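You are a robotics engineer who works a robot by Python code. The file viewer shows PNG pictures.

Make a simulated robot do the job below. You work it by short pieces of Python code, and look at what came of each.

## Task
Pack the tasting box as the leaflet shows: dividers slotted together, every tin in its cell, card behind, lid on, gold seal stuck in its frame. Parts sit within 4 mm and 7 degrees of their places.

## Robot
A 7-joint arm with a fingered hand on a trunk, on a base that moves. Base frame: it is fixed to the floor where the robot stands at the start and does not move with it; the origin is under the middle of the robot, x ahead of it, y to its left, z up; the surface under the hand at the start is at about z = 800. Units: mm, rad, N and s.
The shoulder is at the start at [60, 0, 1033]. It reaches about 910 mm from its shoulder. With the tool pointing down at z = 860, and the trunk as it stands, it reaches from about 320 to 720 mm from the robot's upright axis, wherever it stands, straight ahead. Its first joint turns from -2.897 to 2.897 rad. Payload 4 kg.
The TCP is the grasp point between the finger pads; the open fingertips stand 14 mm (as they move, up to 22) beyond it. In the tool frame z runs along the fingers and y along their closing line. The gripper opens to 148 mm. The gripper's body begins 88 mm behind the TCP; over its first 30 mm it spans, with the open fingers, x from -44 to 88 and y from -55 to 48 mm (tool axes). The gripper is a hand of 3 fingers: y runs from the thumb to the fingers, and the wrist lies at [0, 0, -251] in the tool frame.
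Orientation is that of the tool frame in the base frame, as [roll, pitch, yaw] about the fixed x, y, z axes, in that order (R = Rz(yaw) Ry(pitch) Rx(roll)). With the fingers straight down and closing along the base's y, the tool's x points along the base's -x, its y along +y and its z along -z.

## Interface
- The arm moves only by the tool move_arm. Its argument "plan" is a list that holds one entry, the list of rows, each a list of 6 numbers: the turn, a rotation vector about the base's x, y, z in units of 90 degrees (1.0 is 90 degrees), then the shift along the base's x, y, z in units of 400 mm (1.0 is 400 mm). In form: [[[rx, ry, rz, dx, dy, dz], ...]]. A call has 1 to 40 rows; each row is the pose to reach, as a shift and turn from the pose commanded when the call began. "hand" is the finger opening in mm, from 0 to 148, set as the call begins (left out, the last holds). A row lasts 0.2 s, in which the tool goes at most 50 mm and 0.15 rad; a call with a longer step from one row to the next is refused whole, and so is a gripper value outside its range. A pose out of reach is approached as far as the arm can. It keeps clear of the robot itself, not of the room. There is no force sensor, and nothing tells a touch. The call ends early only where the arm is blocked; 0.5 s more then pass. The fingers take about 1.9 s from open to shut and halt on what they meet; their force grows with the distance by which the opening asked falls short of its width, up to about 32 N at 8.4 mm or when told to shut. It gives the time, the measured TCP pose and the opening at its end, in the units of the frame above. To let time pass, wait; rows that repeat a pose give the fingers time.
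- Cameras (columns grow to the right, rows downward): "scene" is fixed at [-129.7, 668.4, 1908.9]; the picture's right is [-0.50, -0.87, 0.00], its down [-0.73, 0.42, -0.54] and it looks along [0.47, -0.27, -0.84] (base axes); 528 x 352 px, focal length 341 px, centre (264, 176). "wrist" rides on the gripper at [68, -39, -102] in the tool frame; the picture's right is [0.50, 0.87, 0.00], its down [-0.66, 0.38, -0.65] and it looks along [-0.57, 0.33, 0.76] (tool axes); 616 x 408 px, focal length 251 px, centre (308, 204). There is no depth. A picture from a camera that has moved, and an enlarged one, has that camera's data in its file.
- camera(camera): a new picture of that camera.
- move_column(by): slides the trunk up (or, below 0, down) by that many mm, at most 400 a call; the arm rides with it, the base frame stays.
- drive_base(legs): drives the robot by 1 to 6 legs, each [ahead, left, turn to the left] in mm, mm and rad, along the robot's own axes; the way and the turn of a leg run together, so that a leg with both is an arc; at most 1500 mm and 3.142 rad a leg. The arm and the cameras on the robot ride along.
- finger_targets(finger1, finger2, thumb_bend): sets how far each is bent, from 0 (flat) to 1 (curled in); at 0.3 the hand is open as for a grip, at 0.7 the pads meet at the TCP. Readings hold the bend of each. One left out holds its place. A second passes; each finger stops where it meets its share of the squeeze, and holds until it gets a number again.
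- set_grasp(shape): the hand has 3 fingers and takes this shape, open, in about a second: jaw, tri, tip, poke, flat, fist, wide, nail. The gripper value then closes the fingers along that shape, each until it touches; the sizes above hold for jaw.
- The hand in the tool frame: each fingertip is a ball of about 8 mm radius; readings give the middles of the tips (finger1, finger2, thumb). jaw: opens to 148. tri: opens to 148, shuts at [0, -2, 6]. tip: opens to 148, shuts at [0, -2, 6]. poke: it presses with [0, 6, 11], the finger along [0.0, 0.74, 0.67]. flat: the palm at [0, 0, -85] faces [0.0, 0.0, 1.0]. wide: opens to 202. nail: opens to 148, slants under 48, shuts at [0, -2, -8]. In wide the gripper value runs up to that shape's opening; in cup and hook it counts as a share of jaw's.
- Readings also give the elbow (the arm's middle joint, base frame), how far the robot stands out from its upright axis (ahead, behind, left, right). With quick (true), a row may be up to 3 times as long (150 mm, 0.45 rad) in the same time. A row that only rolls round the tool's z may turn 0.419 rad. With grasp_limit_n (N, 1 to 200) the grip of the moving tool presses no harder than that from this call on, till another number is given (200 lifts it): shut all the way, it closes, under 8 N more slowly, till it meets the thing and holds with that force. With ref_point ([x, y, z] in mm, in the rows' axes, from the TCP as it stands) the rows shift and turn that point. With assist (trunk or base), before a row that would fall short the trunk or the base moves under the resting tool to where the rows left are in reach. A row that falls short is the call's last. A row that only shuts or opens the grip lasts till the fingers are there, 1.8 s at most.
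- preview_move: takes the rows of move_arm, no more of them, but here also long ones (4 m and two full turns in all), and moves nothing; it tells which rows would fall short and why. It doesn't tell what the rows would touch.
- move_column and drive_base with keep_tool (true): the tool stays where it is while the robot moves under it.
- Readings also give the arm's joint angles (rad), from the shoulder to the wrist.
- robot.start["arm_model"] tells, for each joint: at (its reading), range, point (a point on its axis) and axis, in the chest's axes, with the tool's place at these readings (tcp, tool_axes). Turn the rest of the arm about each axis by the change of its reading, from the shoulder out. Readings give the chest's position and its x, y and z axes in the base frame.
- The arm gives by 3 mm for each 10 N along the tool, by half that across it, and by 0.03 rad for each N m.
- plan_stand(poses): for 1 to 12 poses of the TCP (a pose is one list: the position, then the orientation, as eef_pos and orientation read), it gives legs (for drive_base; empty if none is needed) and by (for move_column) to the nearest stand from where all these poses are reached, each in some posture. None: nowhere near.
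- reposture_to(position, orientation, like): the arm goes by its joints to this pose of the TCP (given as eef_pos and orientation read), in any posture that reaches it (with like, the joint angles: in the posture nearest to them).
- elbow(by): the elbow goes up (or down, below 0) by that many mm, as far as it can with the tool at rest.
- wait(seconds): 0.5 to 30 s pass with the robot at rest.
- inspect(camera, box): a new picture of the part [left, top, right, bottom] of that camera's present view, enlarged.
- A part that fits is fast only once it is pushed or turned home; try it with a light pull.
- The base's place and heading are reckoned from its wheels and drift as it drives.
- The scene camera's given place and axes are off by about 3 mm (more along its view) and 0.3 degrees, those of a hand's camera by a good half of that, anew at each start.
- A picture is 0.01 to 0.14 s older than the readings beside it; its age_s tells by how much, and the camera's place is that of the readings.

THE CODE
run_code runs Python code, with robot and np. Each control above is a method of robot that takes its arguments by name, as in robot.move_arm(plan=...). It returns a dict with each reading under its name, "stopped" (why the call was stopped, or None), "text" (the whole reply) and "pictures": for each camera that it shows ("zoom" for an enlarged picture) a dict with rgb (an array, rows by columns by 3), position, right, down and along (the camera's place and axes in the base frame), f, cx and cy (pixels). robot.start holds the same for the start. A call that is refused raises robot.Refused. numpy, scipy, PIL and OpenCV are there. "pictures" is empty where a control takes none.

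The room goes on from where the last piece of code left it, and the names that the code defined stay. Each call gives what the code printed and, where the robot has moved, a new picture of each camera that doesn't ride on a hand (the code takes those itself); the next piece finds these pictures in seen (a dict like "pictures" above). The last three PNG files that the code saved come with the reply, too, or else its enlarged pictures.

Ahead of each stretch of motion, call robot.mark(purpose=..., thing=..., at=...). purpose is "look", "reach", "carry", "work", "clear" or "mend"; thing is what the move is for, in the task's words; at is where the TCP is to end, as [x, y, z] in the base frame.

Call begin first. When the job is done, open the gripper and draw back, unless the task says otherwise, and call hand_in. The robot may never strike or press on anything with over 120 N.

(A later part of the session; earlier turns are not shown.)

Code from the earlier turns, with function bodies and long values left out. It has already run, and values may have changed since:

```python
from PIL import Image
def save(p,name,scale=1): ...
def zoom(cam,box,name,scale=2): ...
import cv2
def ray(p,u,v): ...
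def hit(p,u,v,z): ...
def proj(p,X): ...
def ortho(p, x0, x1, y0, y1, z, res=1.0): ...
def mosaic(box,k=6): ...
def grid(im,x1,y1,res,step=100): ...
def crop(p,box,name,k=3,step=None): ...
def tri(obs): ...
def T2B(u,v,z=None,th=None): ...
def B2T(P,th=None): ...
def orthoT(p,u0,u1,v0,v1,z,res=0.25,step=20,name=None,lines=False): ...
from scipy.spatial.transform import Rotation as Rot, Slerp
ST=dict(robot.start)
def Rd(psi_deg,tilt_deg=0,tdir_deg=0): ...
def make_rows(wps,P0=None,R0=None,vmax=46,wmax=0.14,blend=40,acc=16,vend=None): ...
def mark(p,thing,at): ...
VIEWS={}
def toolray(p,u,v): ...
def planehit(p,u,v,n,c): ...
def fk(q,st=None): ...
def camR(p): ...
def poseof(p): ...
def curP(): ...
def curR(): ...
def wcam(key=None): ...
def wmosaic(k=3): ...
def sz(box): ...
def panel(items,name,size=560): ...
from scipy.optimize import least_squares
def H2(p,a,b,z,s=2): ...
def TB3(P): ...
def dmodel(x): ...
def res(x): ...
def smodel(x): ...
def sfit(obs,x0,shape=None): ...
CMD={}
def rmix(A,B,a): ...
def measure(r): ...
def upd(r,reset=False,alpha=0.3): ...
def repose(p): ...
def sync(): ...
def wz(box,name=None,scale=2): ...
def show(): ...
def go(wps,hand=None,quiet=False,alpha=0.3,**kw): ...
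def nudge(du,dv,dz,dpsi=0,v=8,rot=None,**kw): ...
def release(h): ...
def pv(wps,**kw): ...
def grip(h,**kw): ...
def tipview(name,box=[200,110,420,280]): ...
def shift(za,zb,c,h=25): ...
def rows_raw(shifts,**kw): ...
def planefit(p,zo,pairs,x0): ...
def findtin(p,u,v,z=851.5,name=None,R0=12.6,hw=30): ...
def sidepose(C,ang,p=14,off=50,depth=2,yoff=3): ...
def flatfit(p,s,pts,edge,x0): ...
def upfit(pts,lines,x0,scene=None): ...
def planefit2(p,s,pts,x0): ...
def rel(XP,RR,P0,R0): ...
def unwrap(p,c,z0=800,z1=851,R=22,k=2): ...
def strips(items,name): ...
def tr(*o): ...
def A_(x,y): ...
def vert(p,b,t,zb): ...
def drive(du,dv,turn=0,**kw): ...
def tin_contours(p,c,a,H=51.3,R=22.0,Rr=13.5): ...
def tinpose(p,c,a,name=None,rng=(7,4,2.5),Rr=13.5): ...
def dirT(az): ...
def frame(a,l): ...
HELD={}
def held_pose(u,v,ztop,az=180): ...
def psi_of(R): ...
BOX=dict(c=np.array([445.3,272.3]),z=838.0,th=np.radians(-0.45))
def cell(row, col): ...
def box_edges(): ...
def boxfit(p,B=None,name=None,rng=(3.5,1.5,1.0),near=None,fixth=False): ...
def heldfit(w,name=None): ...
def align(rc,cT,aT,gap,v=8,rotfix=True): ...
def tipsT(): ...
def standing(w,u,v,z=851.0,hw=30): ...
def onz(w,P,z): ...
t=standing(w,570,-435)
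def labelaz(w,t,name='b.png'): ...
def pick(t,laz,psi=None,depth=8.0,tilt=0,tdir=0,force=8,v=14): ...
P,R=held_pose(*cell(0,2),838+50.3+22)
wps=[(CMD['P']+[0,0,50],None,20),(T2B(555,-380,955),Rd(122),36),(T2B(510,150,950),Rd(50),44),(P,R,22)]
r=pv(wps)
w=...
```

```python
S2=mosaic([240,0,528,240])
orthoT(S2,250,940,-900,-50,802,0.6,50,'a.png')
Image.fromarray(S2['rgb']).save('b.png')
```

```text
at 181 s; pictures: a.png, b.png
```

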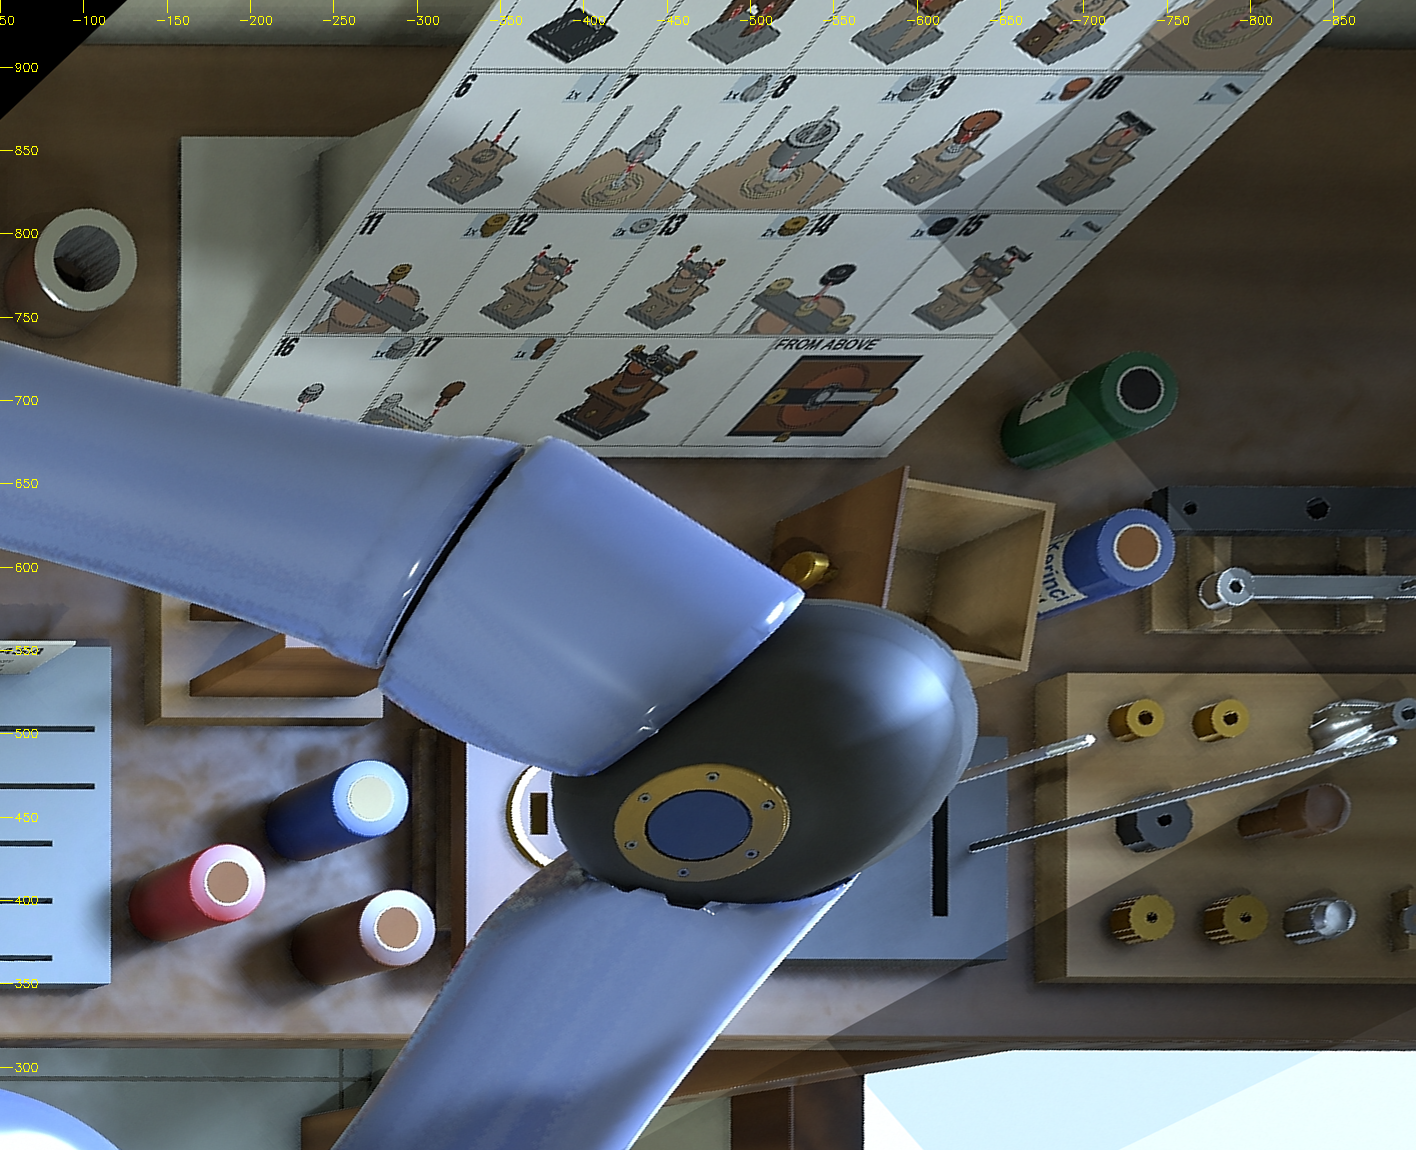

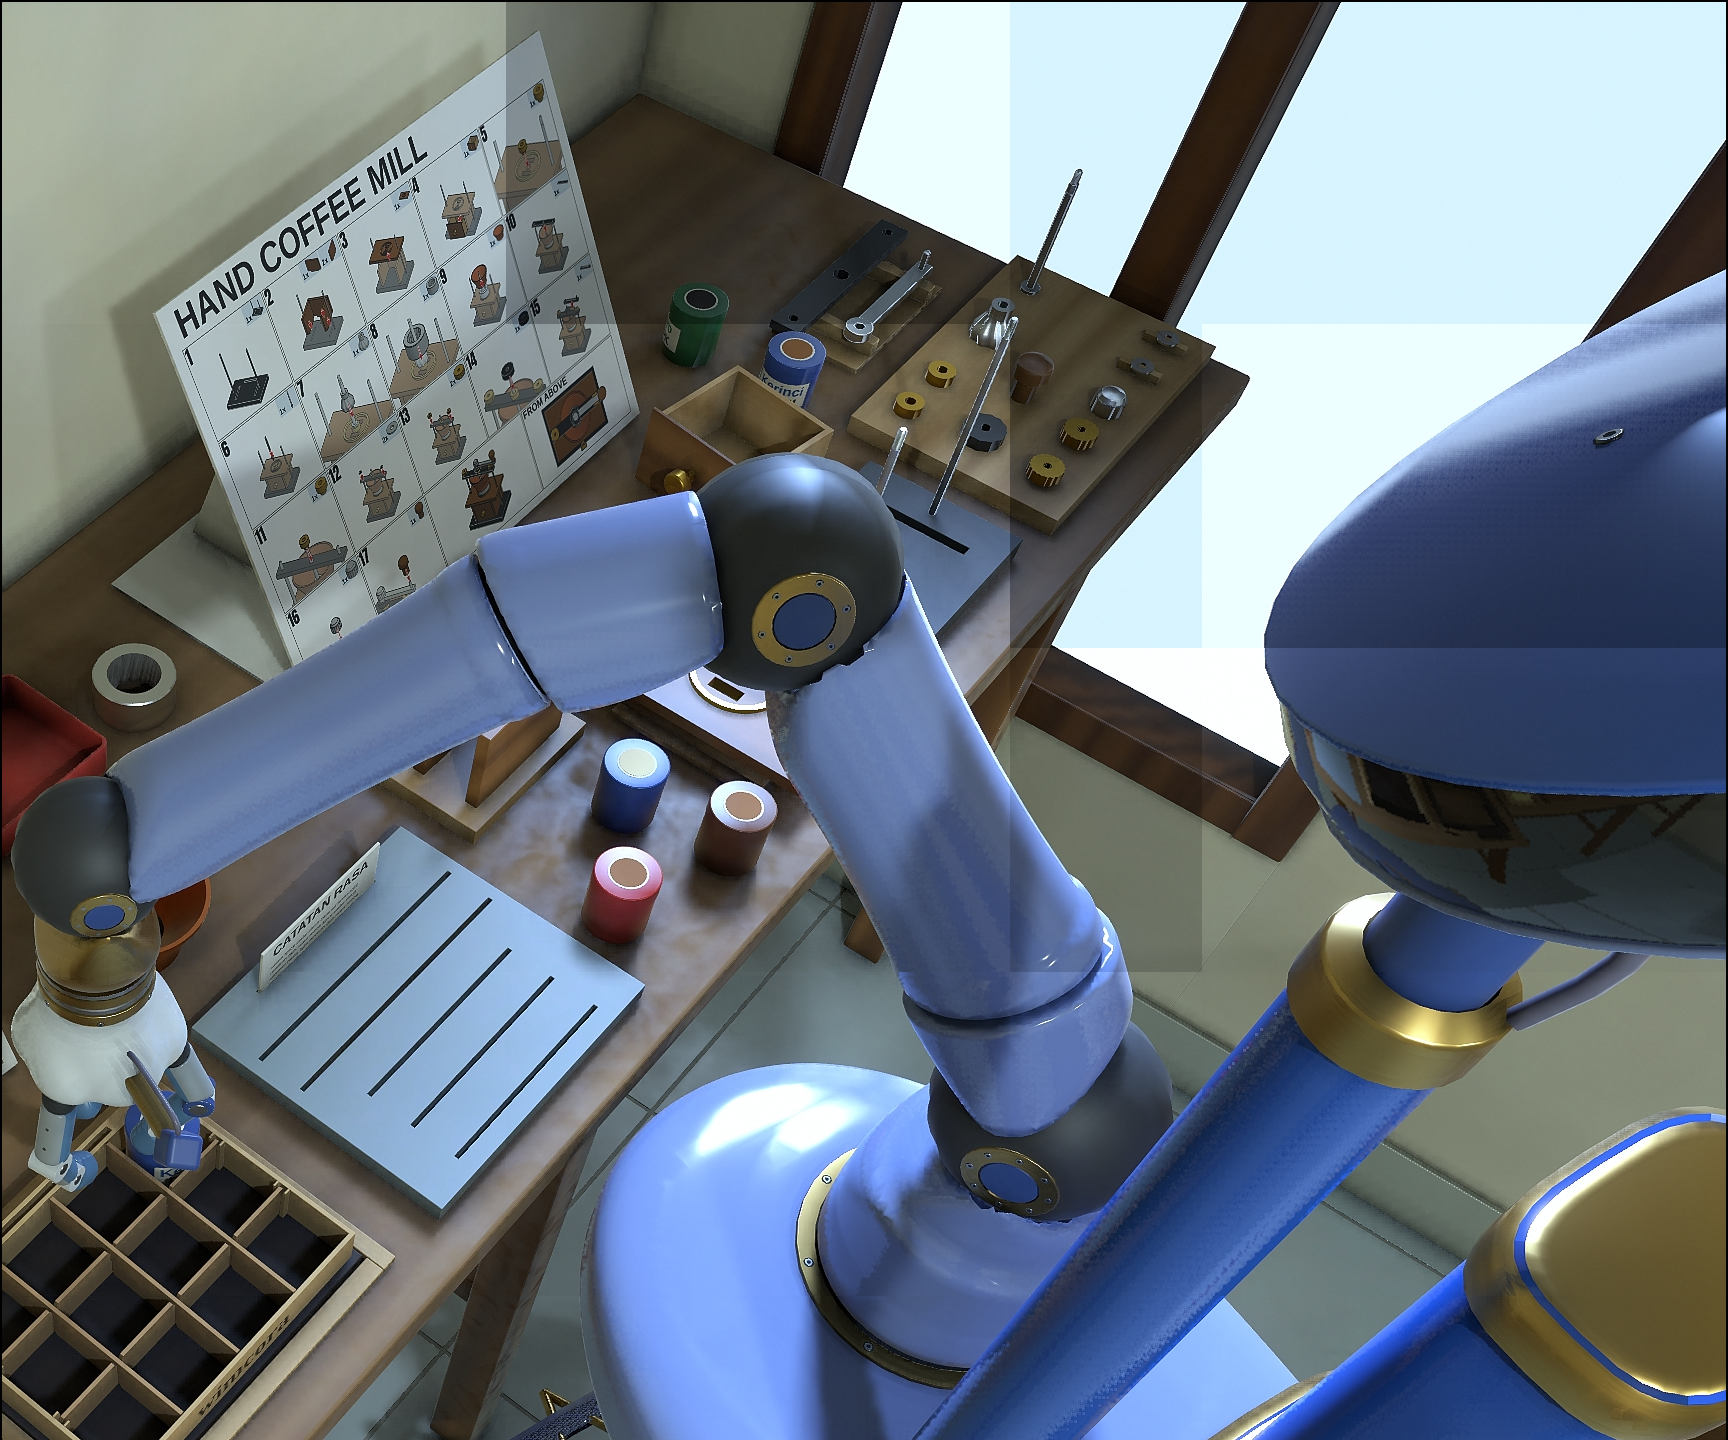

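```python
mark('mend','dark red tin',T2B(540,-230,950))
go([(T2B(505,170,945),Rd(35),36),(T2B(535,-200,950),Rd(10),44)],hand=58,blend=50)
w=wmosaic(); save(w,'a.png',1); VIEWS['dr2']=w
S2=mosaic([240,0,440,200]); Image.fromarray(S2['rgb']).save('b.png')
```

```text
t 183.6 T [ 535.2 -200.   950.1] err [ 0.2 -0.   0.1] psi 10.32 zaxisT [-0.0026 -0.0039 -1.    ] open 57.0 q [0.407, 0.449, 0.454, 1.665, -0.22, 1.082, -0.398] stop None
at 184 s; pictures: scene, a.png, b.png
```

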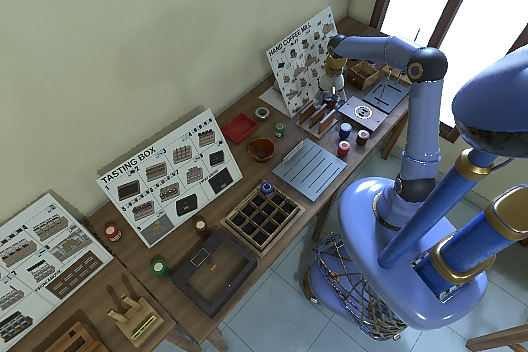

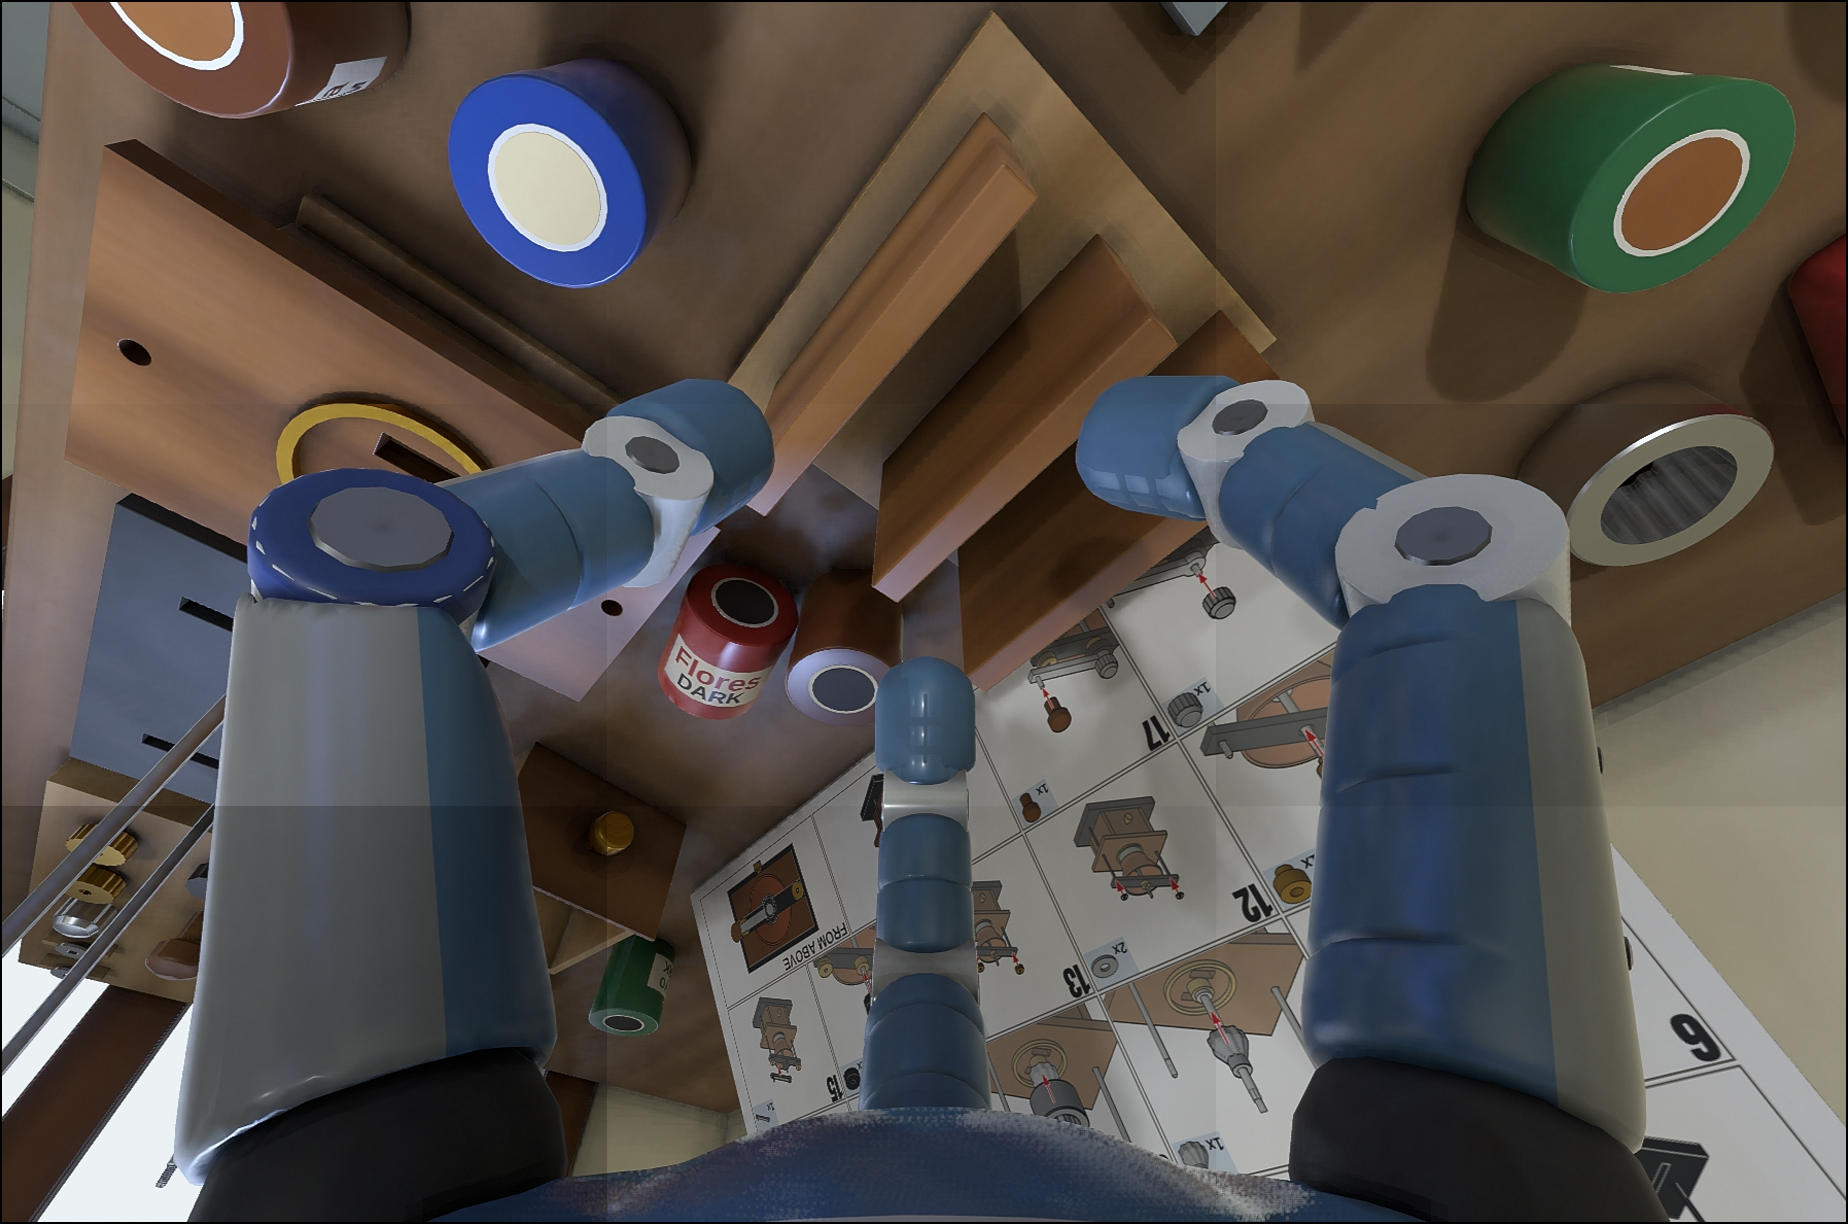

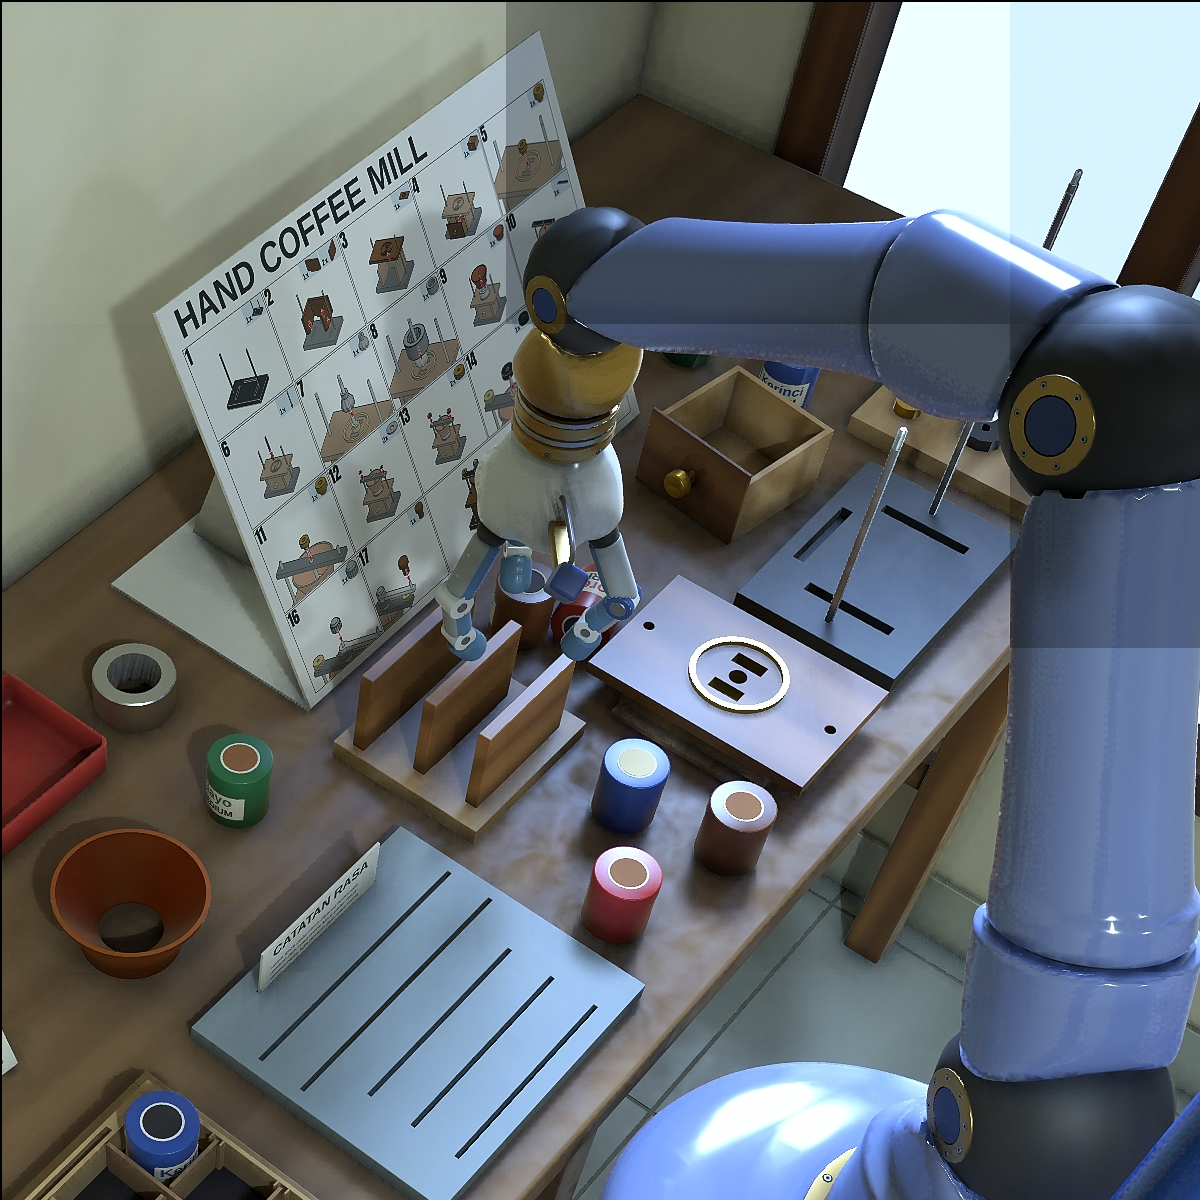

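```python
p=wz([190,160,320,260],'a.png',2); VIEWS['dr3']=p
c0=H2(w,744,602,822,1); b0=H2(w,700,690,826,1); print(c0,b0)
a0=TB3(np.array([*(c0-b0)[:2],0])); a0/=np.linalg.norm(a0)
# ring only, lying: unknown u,v,heading
im=p['rgb'].astype(float); m=(im.min(2)>110)&(np.ptp(im,axis=2)<45)
q=proj(p,TB3(c0)); Y,X=np.nonzero(m); k=np.hypot(X-q[0],Y-q[1])<62; pts=np.c_[X[k],Y[k]]+0.5; print(len(pts))
def ringres(x):
    c=TB3(np.array([x[0],x[1],x[2]])); a=dirT(x[3]); d=np.array([ray(p,*t)[1] if isinstance(ray(p,*t),tuple) else ray(p,*t) for t in pts[::3]]); o=np.array(p['position'])
    Q=o+d*((c-o)@a/(d@a))[:,None]; return np.r_[np.linalg.norm(Q-c,axis=1)-12.8,(x[2]-822.5)*3]
r=least_squares(ringres,[c0[0],c0[1],822.5,105],loss='soft_l1'); print(r.x,np.std(r.fun))
c,a=tinpose(p,TB3(r.x[:3]),dirT(r.x[3]),'b.png',rng=(3,2)); print(B2T(c),B2T(a),tinpose.res)
print('board corners',[H2(w,*q,832,1) for q in((718,530),(582,700),(66,458),(106,147))])
print('brown',standing(w,600,-322))
orthoT(w,480,680,-520,-240,823,0.25,20,'c.png')
```

```text
[ 553.97 -334.67  822.  ] [ 564.56 -387.23  826.  ]
52
[ 559.26657704 -344.95105987  822.50246352  109.37515524] 0.533690526802659
[ 557.09579247 -336.2890363   831.66078406] [-0.33824923  0.93864315  0.06735355] 1.64357115767961
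board corners [array([ 526.42, -303.38,  832.  ]), array([ 526.76, -419.33,  832.  ]), array([ 347.56, -417.83,  832.  ]), array([ 348.75, -300.91,  832.  ])]
tin at [ 598.24 -323.78  850.91] score 0.91
brown [ 598.23737527 -323.78416673  850.91417618]
at 184 s; pictures: a.png, b.png, c.png
```

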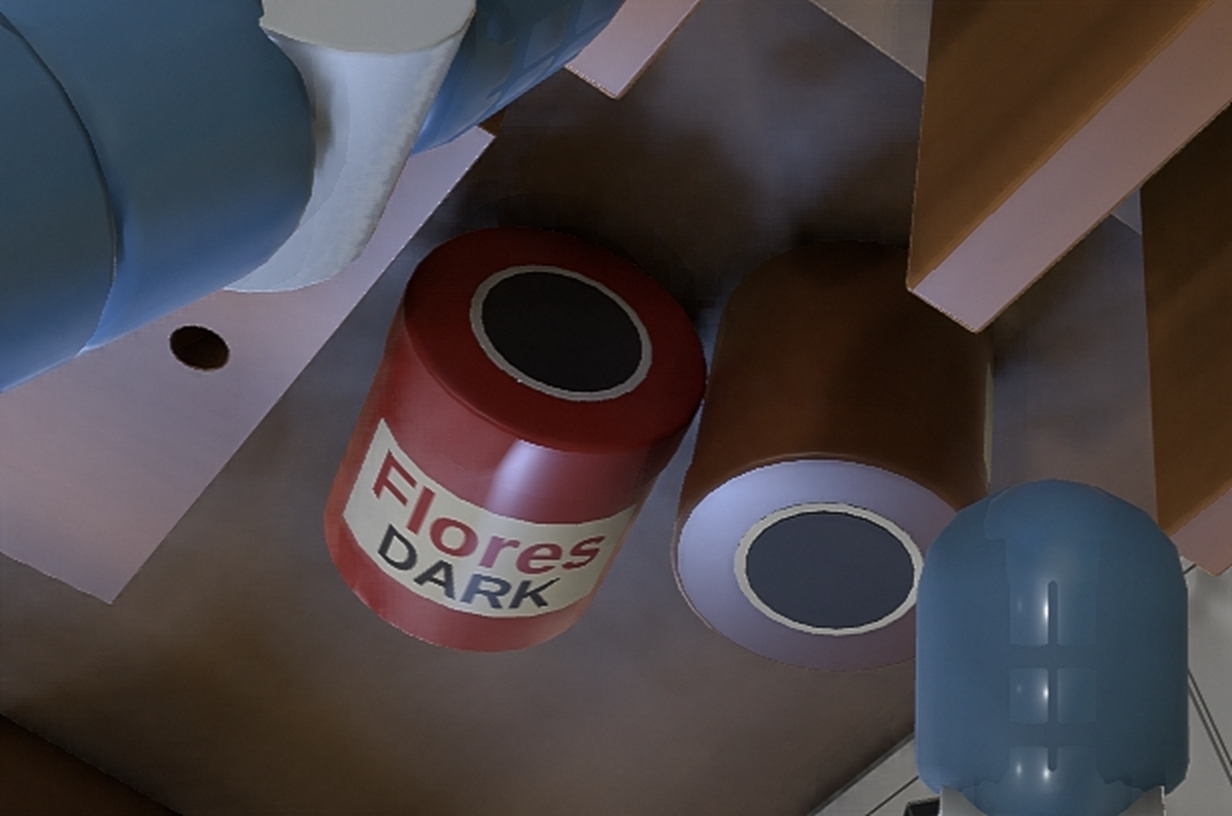

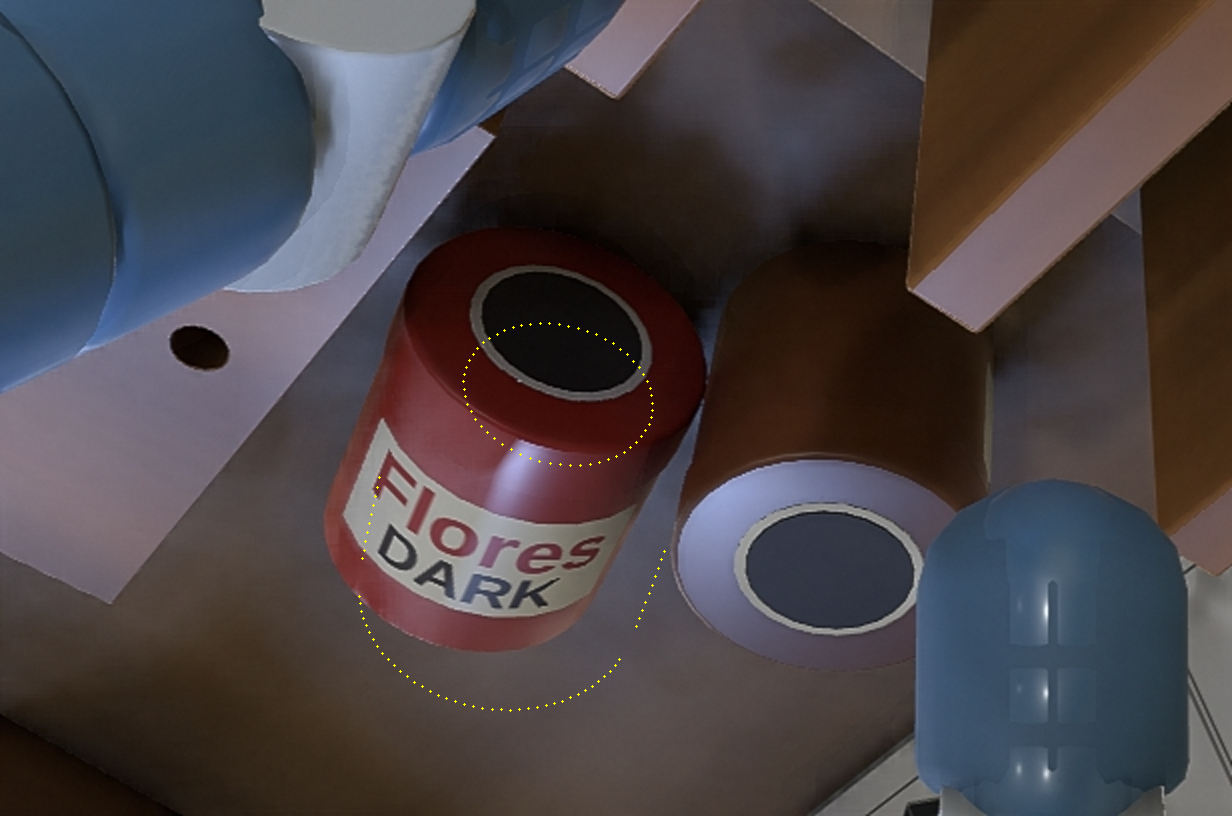

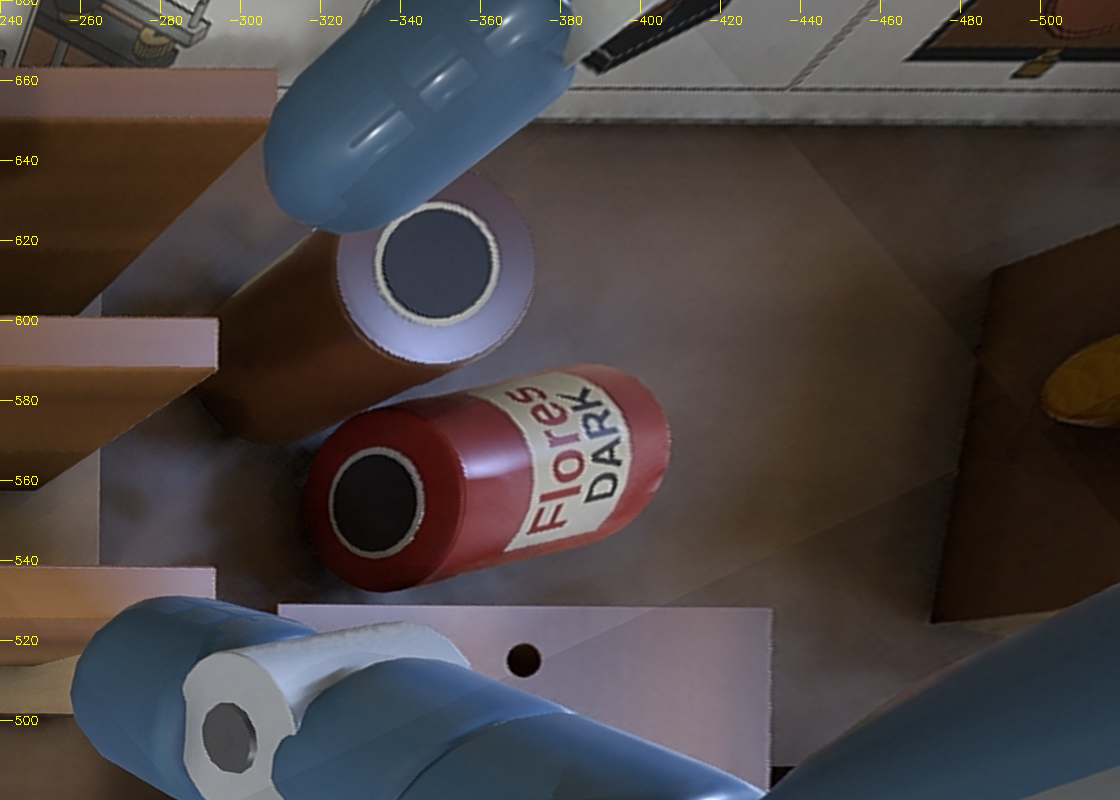

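```python
c,a=tinpose(p,T2B(554,-334.5,822.5),dirT(101),'b.png',rng=(4,3,2)); print(B2T(c),B2T(a),tinpose.res)
LT=dict(c=B2T(c),a=B2T(a))
zoom('scene',[315,80,365,115],'a.png',2)
```

```text
[ 553.86703926 -332.91942843  823.62735184] [-0.22717704  0.97379165  0.01097337] 0.2864021671838758
at 184 s; pictures: b.png, a.png
```

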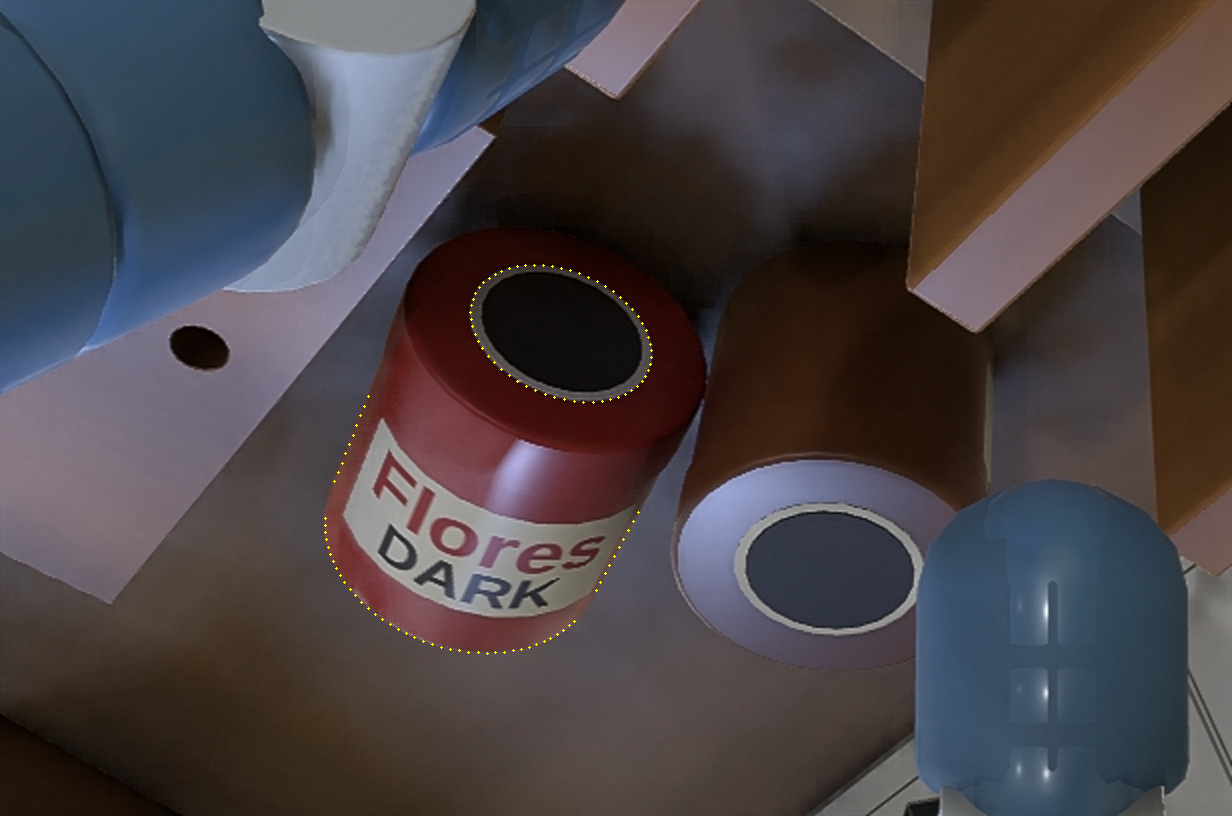

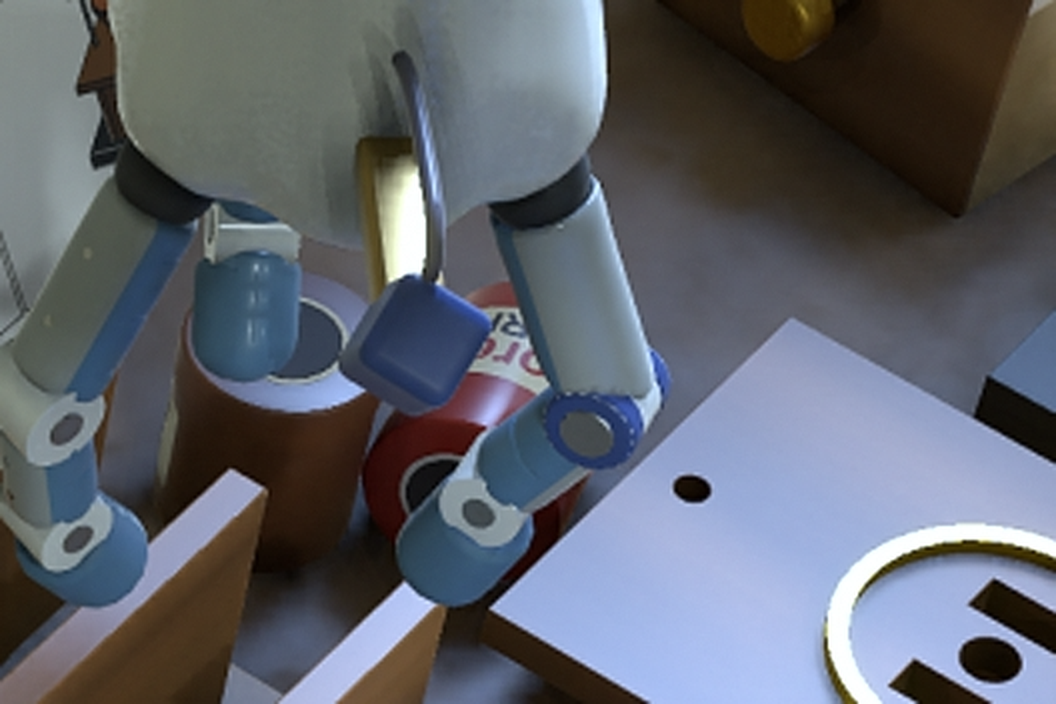

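```python
a2=LT['a'].copy(); a2[2]=0; a2/=np.linalg.norm(a2); top=np.array([554,-333.5,822.5]); Bp=top-a2*50.3; Bp[2]=800.5
psi=np.degrees(np.arctan2(a2[1],a2[0])); print(psi,Bp)
def Mpath(th,h,s0=5): 
    t=np.radians(th); s=s0+6.5*t; return Bp-a2*(-s*np.cos(t)+h*np.sin(t))+np.array([0,0,s*np.sin(t)+h*np.cos(t)])
tcp0=Mpath(0,46.5)-a2*10+[0,0,5]; print(tcp0)
mark('mend','dark red tin',TB3(tcp0))
go([(T2B(555,-350,935),Rd(80),40),(TB3(tcp0+[0,0,14]),Rd(psi),22)],hand=24,blend=50)
w=wmosaic(); save(w,'a.png',1); VIEWS['dr4']=w; print(ST['fingertips'],ST['bend'],tipsT())
c,a=tinpose(w,TB3(top),TB3(a2),rng=(6,3,2)); print(B2T(c),B2T(a),tinpose.res)
```

```text
103.13173392162358 [ 565.42769323 -382.48466931  800.5       ]
[ 566.56364684 -387.35392073  852.        ]
t 187.1 T [ 565.8 -386.8  867.5] err [-0.9  0.7  1.9] psi 103.35 zaxisT [ 2.1e-03 -9.0e-04 -1.0e+00] open 23.0 q [0.66, 0.969, 0.646, 1.121, -0.559, 1.216, -2.176] stop None
[[16.4, 9.8, 6.1], [-17.5, 9.9, 6.8], [-0.6, -20.6, 6.0]] [0.64, 0.64, 0.64] [[ 547.62811534 -381.05201942  861.34345021]
 [ 580.59097491 -373.13042988  860.70446025]
 [ 571.18579388 -406.70695743  861.51647443]]
[ 553.21511234 -335.20805529  823.73774952] [-0.19982826  0.97799691 -0.05992256] 0.36149236982830446
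at 187 s; pictures: scene, a.png
```

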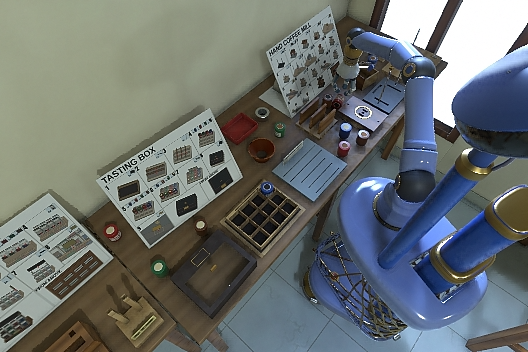

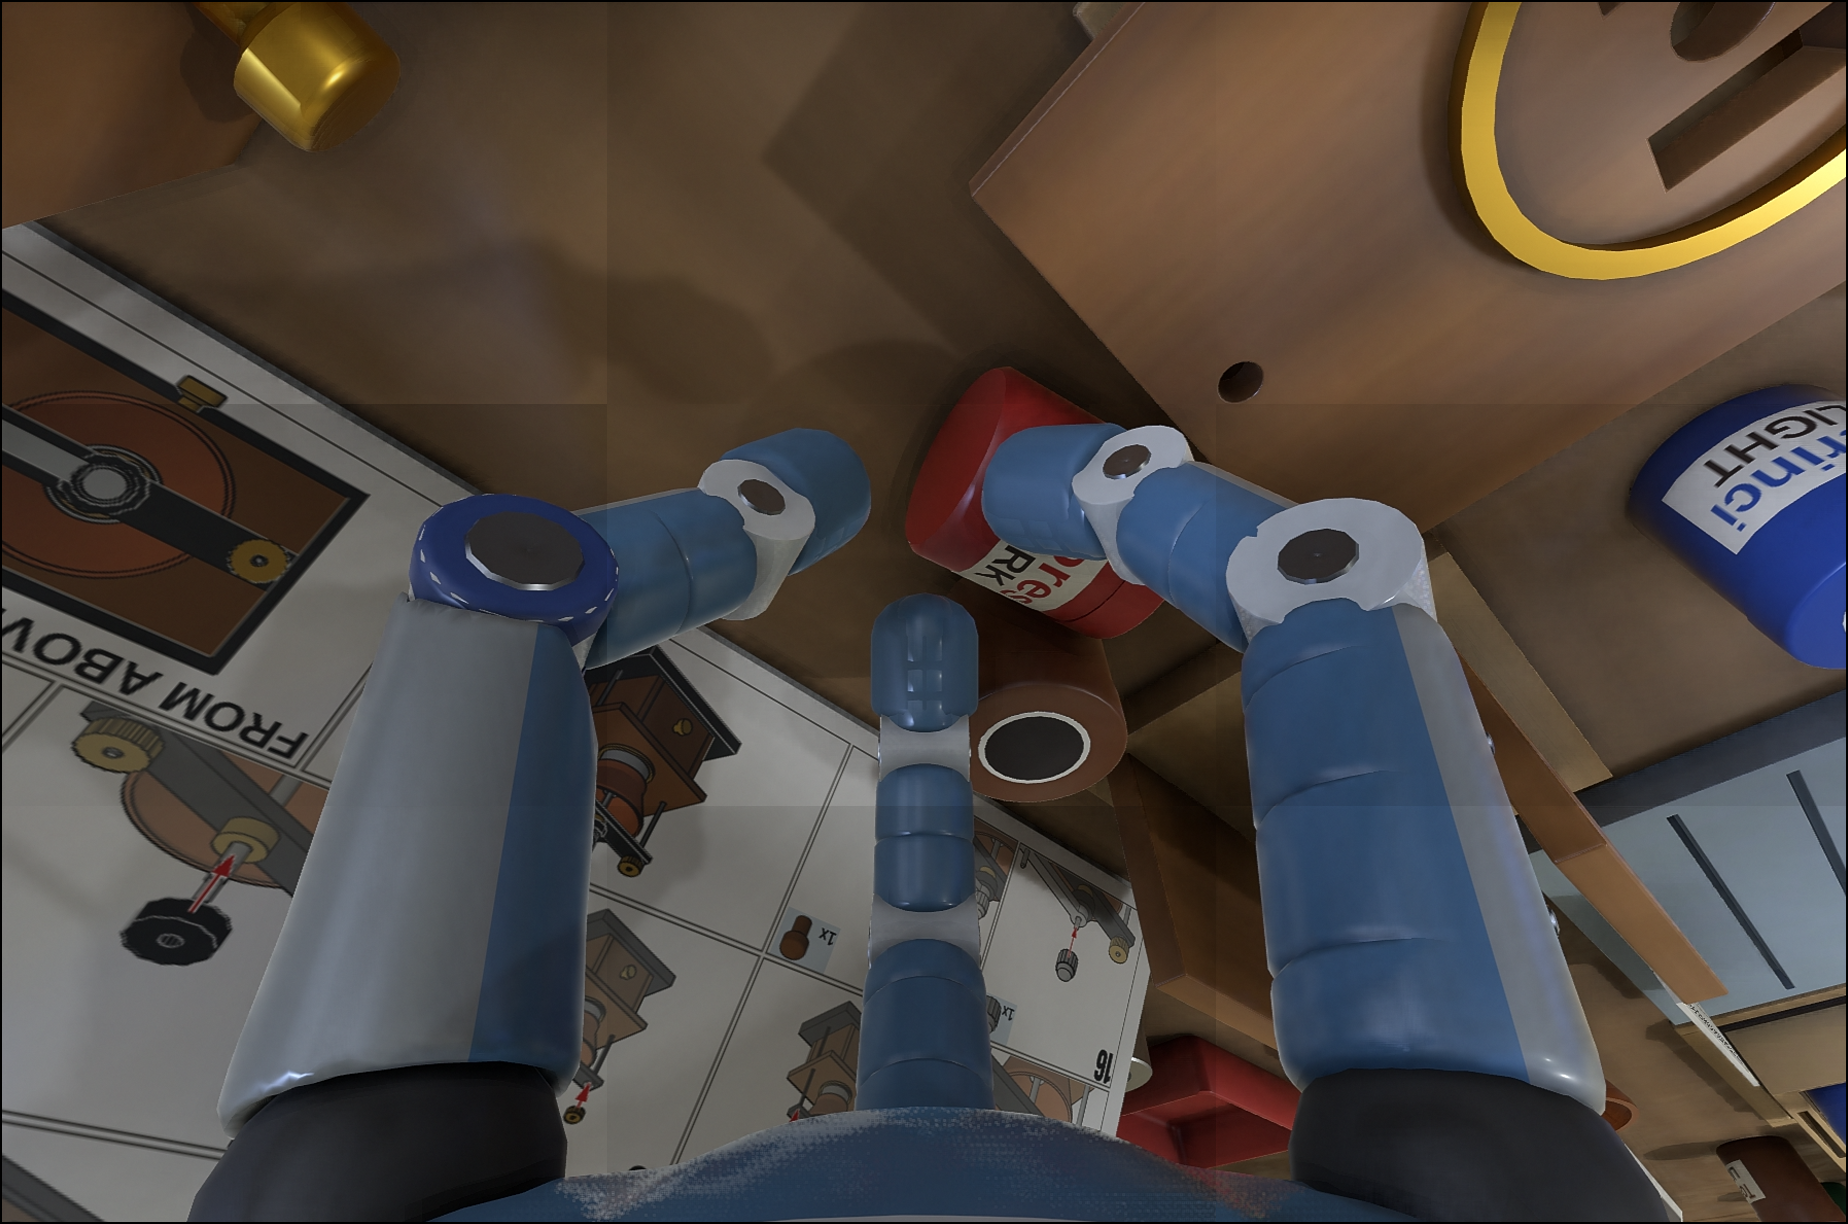

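```python
def cylover(p,top,a,name,sc=2,H=50.3,extra=[]):
    o=cv2.resize(np.asarray(p['rgb']).astype(np.uint8),None,fx=sc,fy=sc,interpolation=cv2.INTER_CUBIC); a=np.array(a,float); a/=np.linalg.norm(a)
    e1=np.cross(a,[0.1,0.2,1]); e1/=np.linalg.norm(e1); e2=np.cross(a,e1); t=np.linspace(0,2*np.pi,70)
    for s in (0,H):
        for q in proj(p,TB3(top-a*s+22*(np.outer(np.cos(t),e1)+np.outer(np.sin(t),e2)))): cv2.circle(o,tuple((q*sc).round().astype(int)),1,(255,255,0),-1)
    for e in extra: cv2.circle(o,tuple((proj(p,TB3(e))*sc).round().astype(int)),4,(0,255,0),1)
    Image.fromarray(o).save(name)
p=wz([255,110,425,222]); cylover(p,top,a2,'a.png',extra=list(tipsT())); print(standing(w,598,-324))
```

```text
tin at [ 595.02 -323.07  853.73] score 0.97
[ 595.01500924 -323.06619329  853.73248228]
at 187 s; pictures: a.png
```

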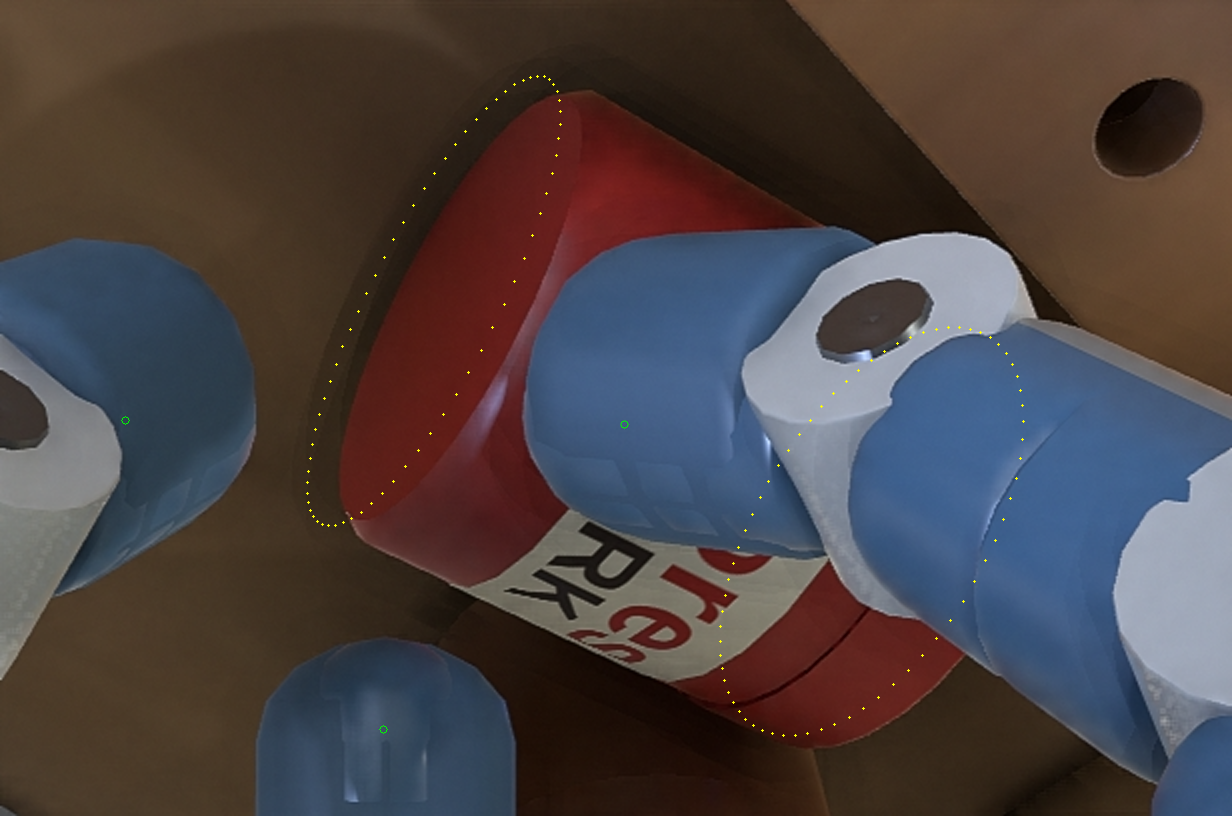

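```python
Bp=Bp+a2*2.5+np.array([-0.5,-0.1,0]); top=top+a2*2.5+np.array([-0.5,-0.1,0])
m=tipsT()[:2].mean(0); d=Mpath(0,46.3,6)-m; print(m,d)
nudge(*d,v=6,alpha=0); print(ST['fingertips'],ST['bend'],tipsT().round(1))
p=wz([255,110,425,222]); cylover(p,top,a2,'a.png',extra=list(tipsT()))
```

```text
[ 564.10954513 -377.09122465  861.02395523] [ -1.11297302   2.78428276 -14.22395523]
t 188.2 T [ 565.6 -383.5  852.6] err [0.6 1.3 0.3] psi 103.26 zaxisT [ 0.0024 -0.002  -1.    ] open 23.2 q [0.658, 0.977, 0.637, 1.147, -0.564, 1.185, -2.164] stop None
[[18.0, 8.9, 5.1], [-17.9, 9.6, 5.5], [-0.6, -20.6, 6.0]] [0.63, 0.63, 0.64] [[ 546.  -378.9  847.4]
 [ 580.8 -370.   847.1]
 [ 570.9 -403.4  846.6]]
at 188 s; pictures: scene, a.png
```

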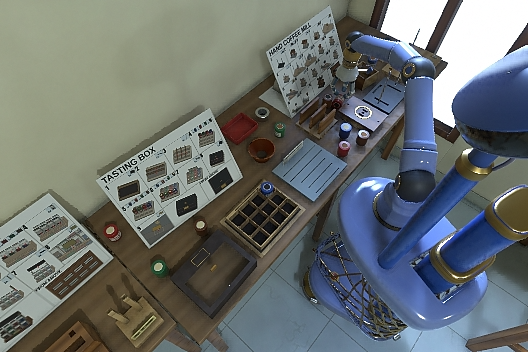

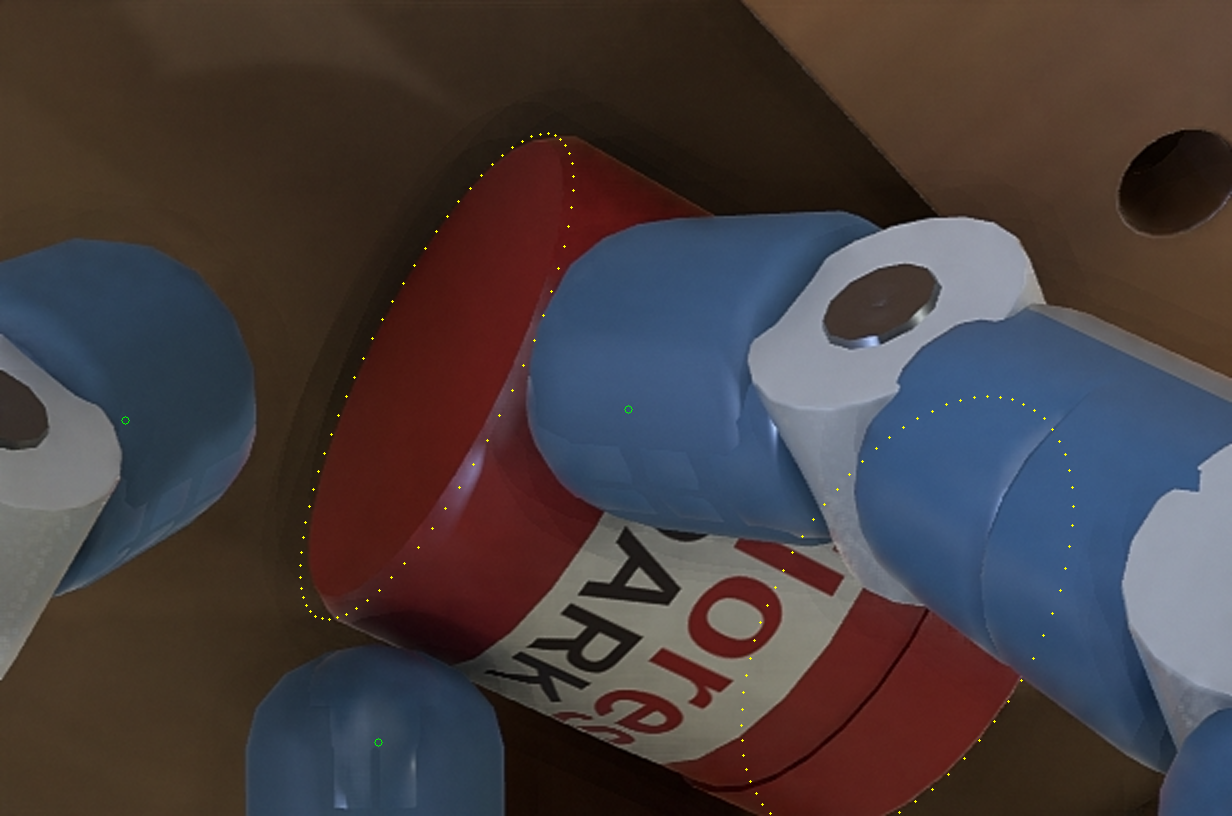

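```python
P00=CMD['P'].copy(); M00=Mpath(0,46.3,6.5)
def arc(ths,hs,v=5):
    return go([(P00+TB3(Mpath(t,h,6.5)-M00),None,v) for t,h in zip(ths,hs)],alpha=0,blend=3)
arc([4,12,21,30],[45.6]*4); print(ST['fingertips'],tipsT().round(1))
p=wz([255,110,425,222]); t=np.radians(30); an=a2*np.cos(t)+np.array([0,0,np.sin(t)]); hn=-a2*np.sin(t)+np.array([0,0,np.cos(t)])
cylover(p,Bp+22*hn+50.3*an,an,'a.png',extra=list(tipsT()))
```

```text
t 189.7 T [ 570.  -404.5  850.4] err [ 0.2  0.1 -0.1] psi 103.31 zaxisT [ 1.3e-03  7.0e-04 -1.0e+00] open 21.7 q [0.648, 1.033, 0.628, 1.035, -0.567, 1.229, -2.213] stop None
[[16.9, 9.9, 5.3], [-16.8, 9.6, 6.1], [-0.6, -20.6, 6.0]] [[ 551.3 -398.7  845.1]
 [ 584.1 -391.3  844.3]
 [ 575.3 -424.4  844.4]]
at 190 s; pictures: scene, a.png
```

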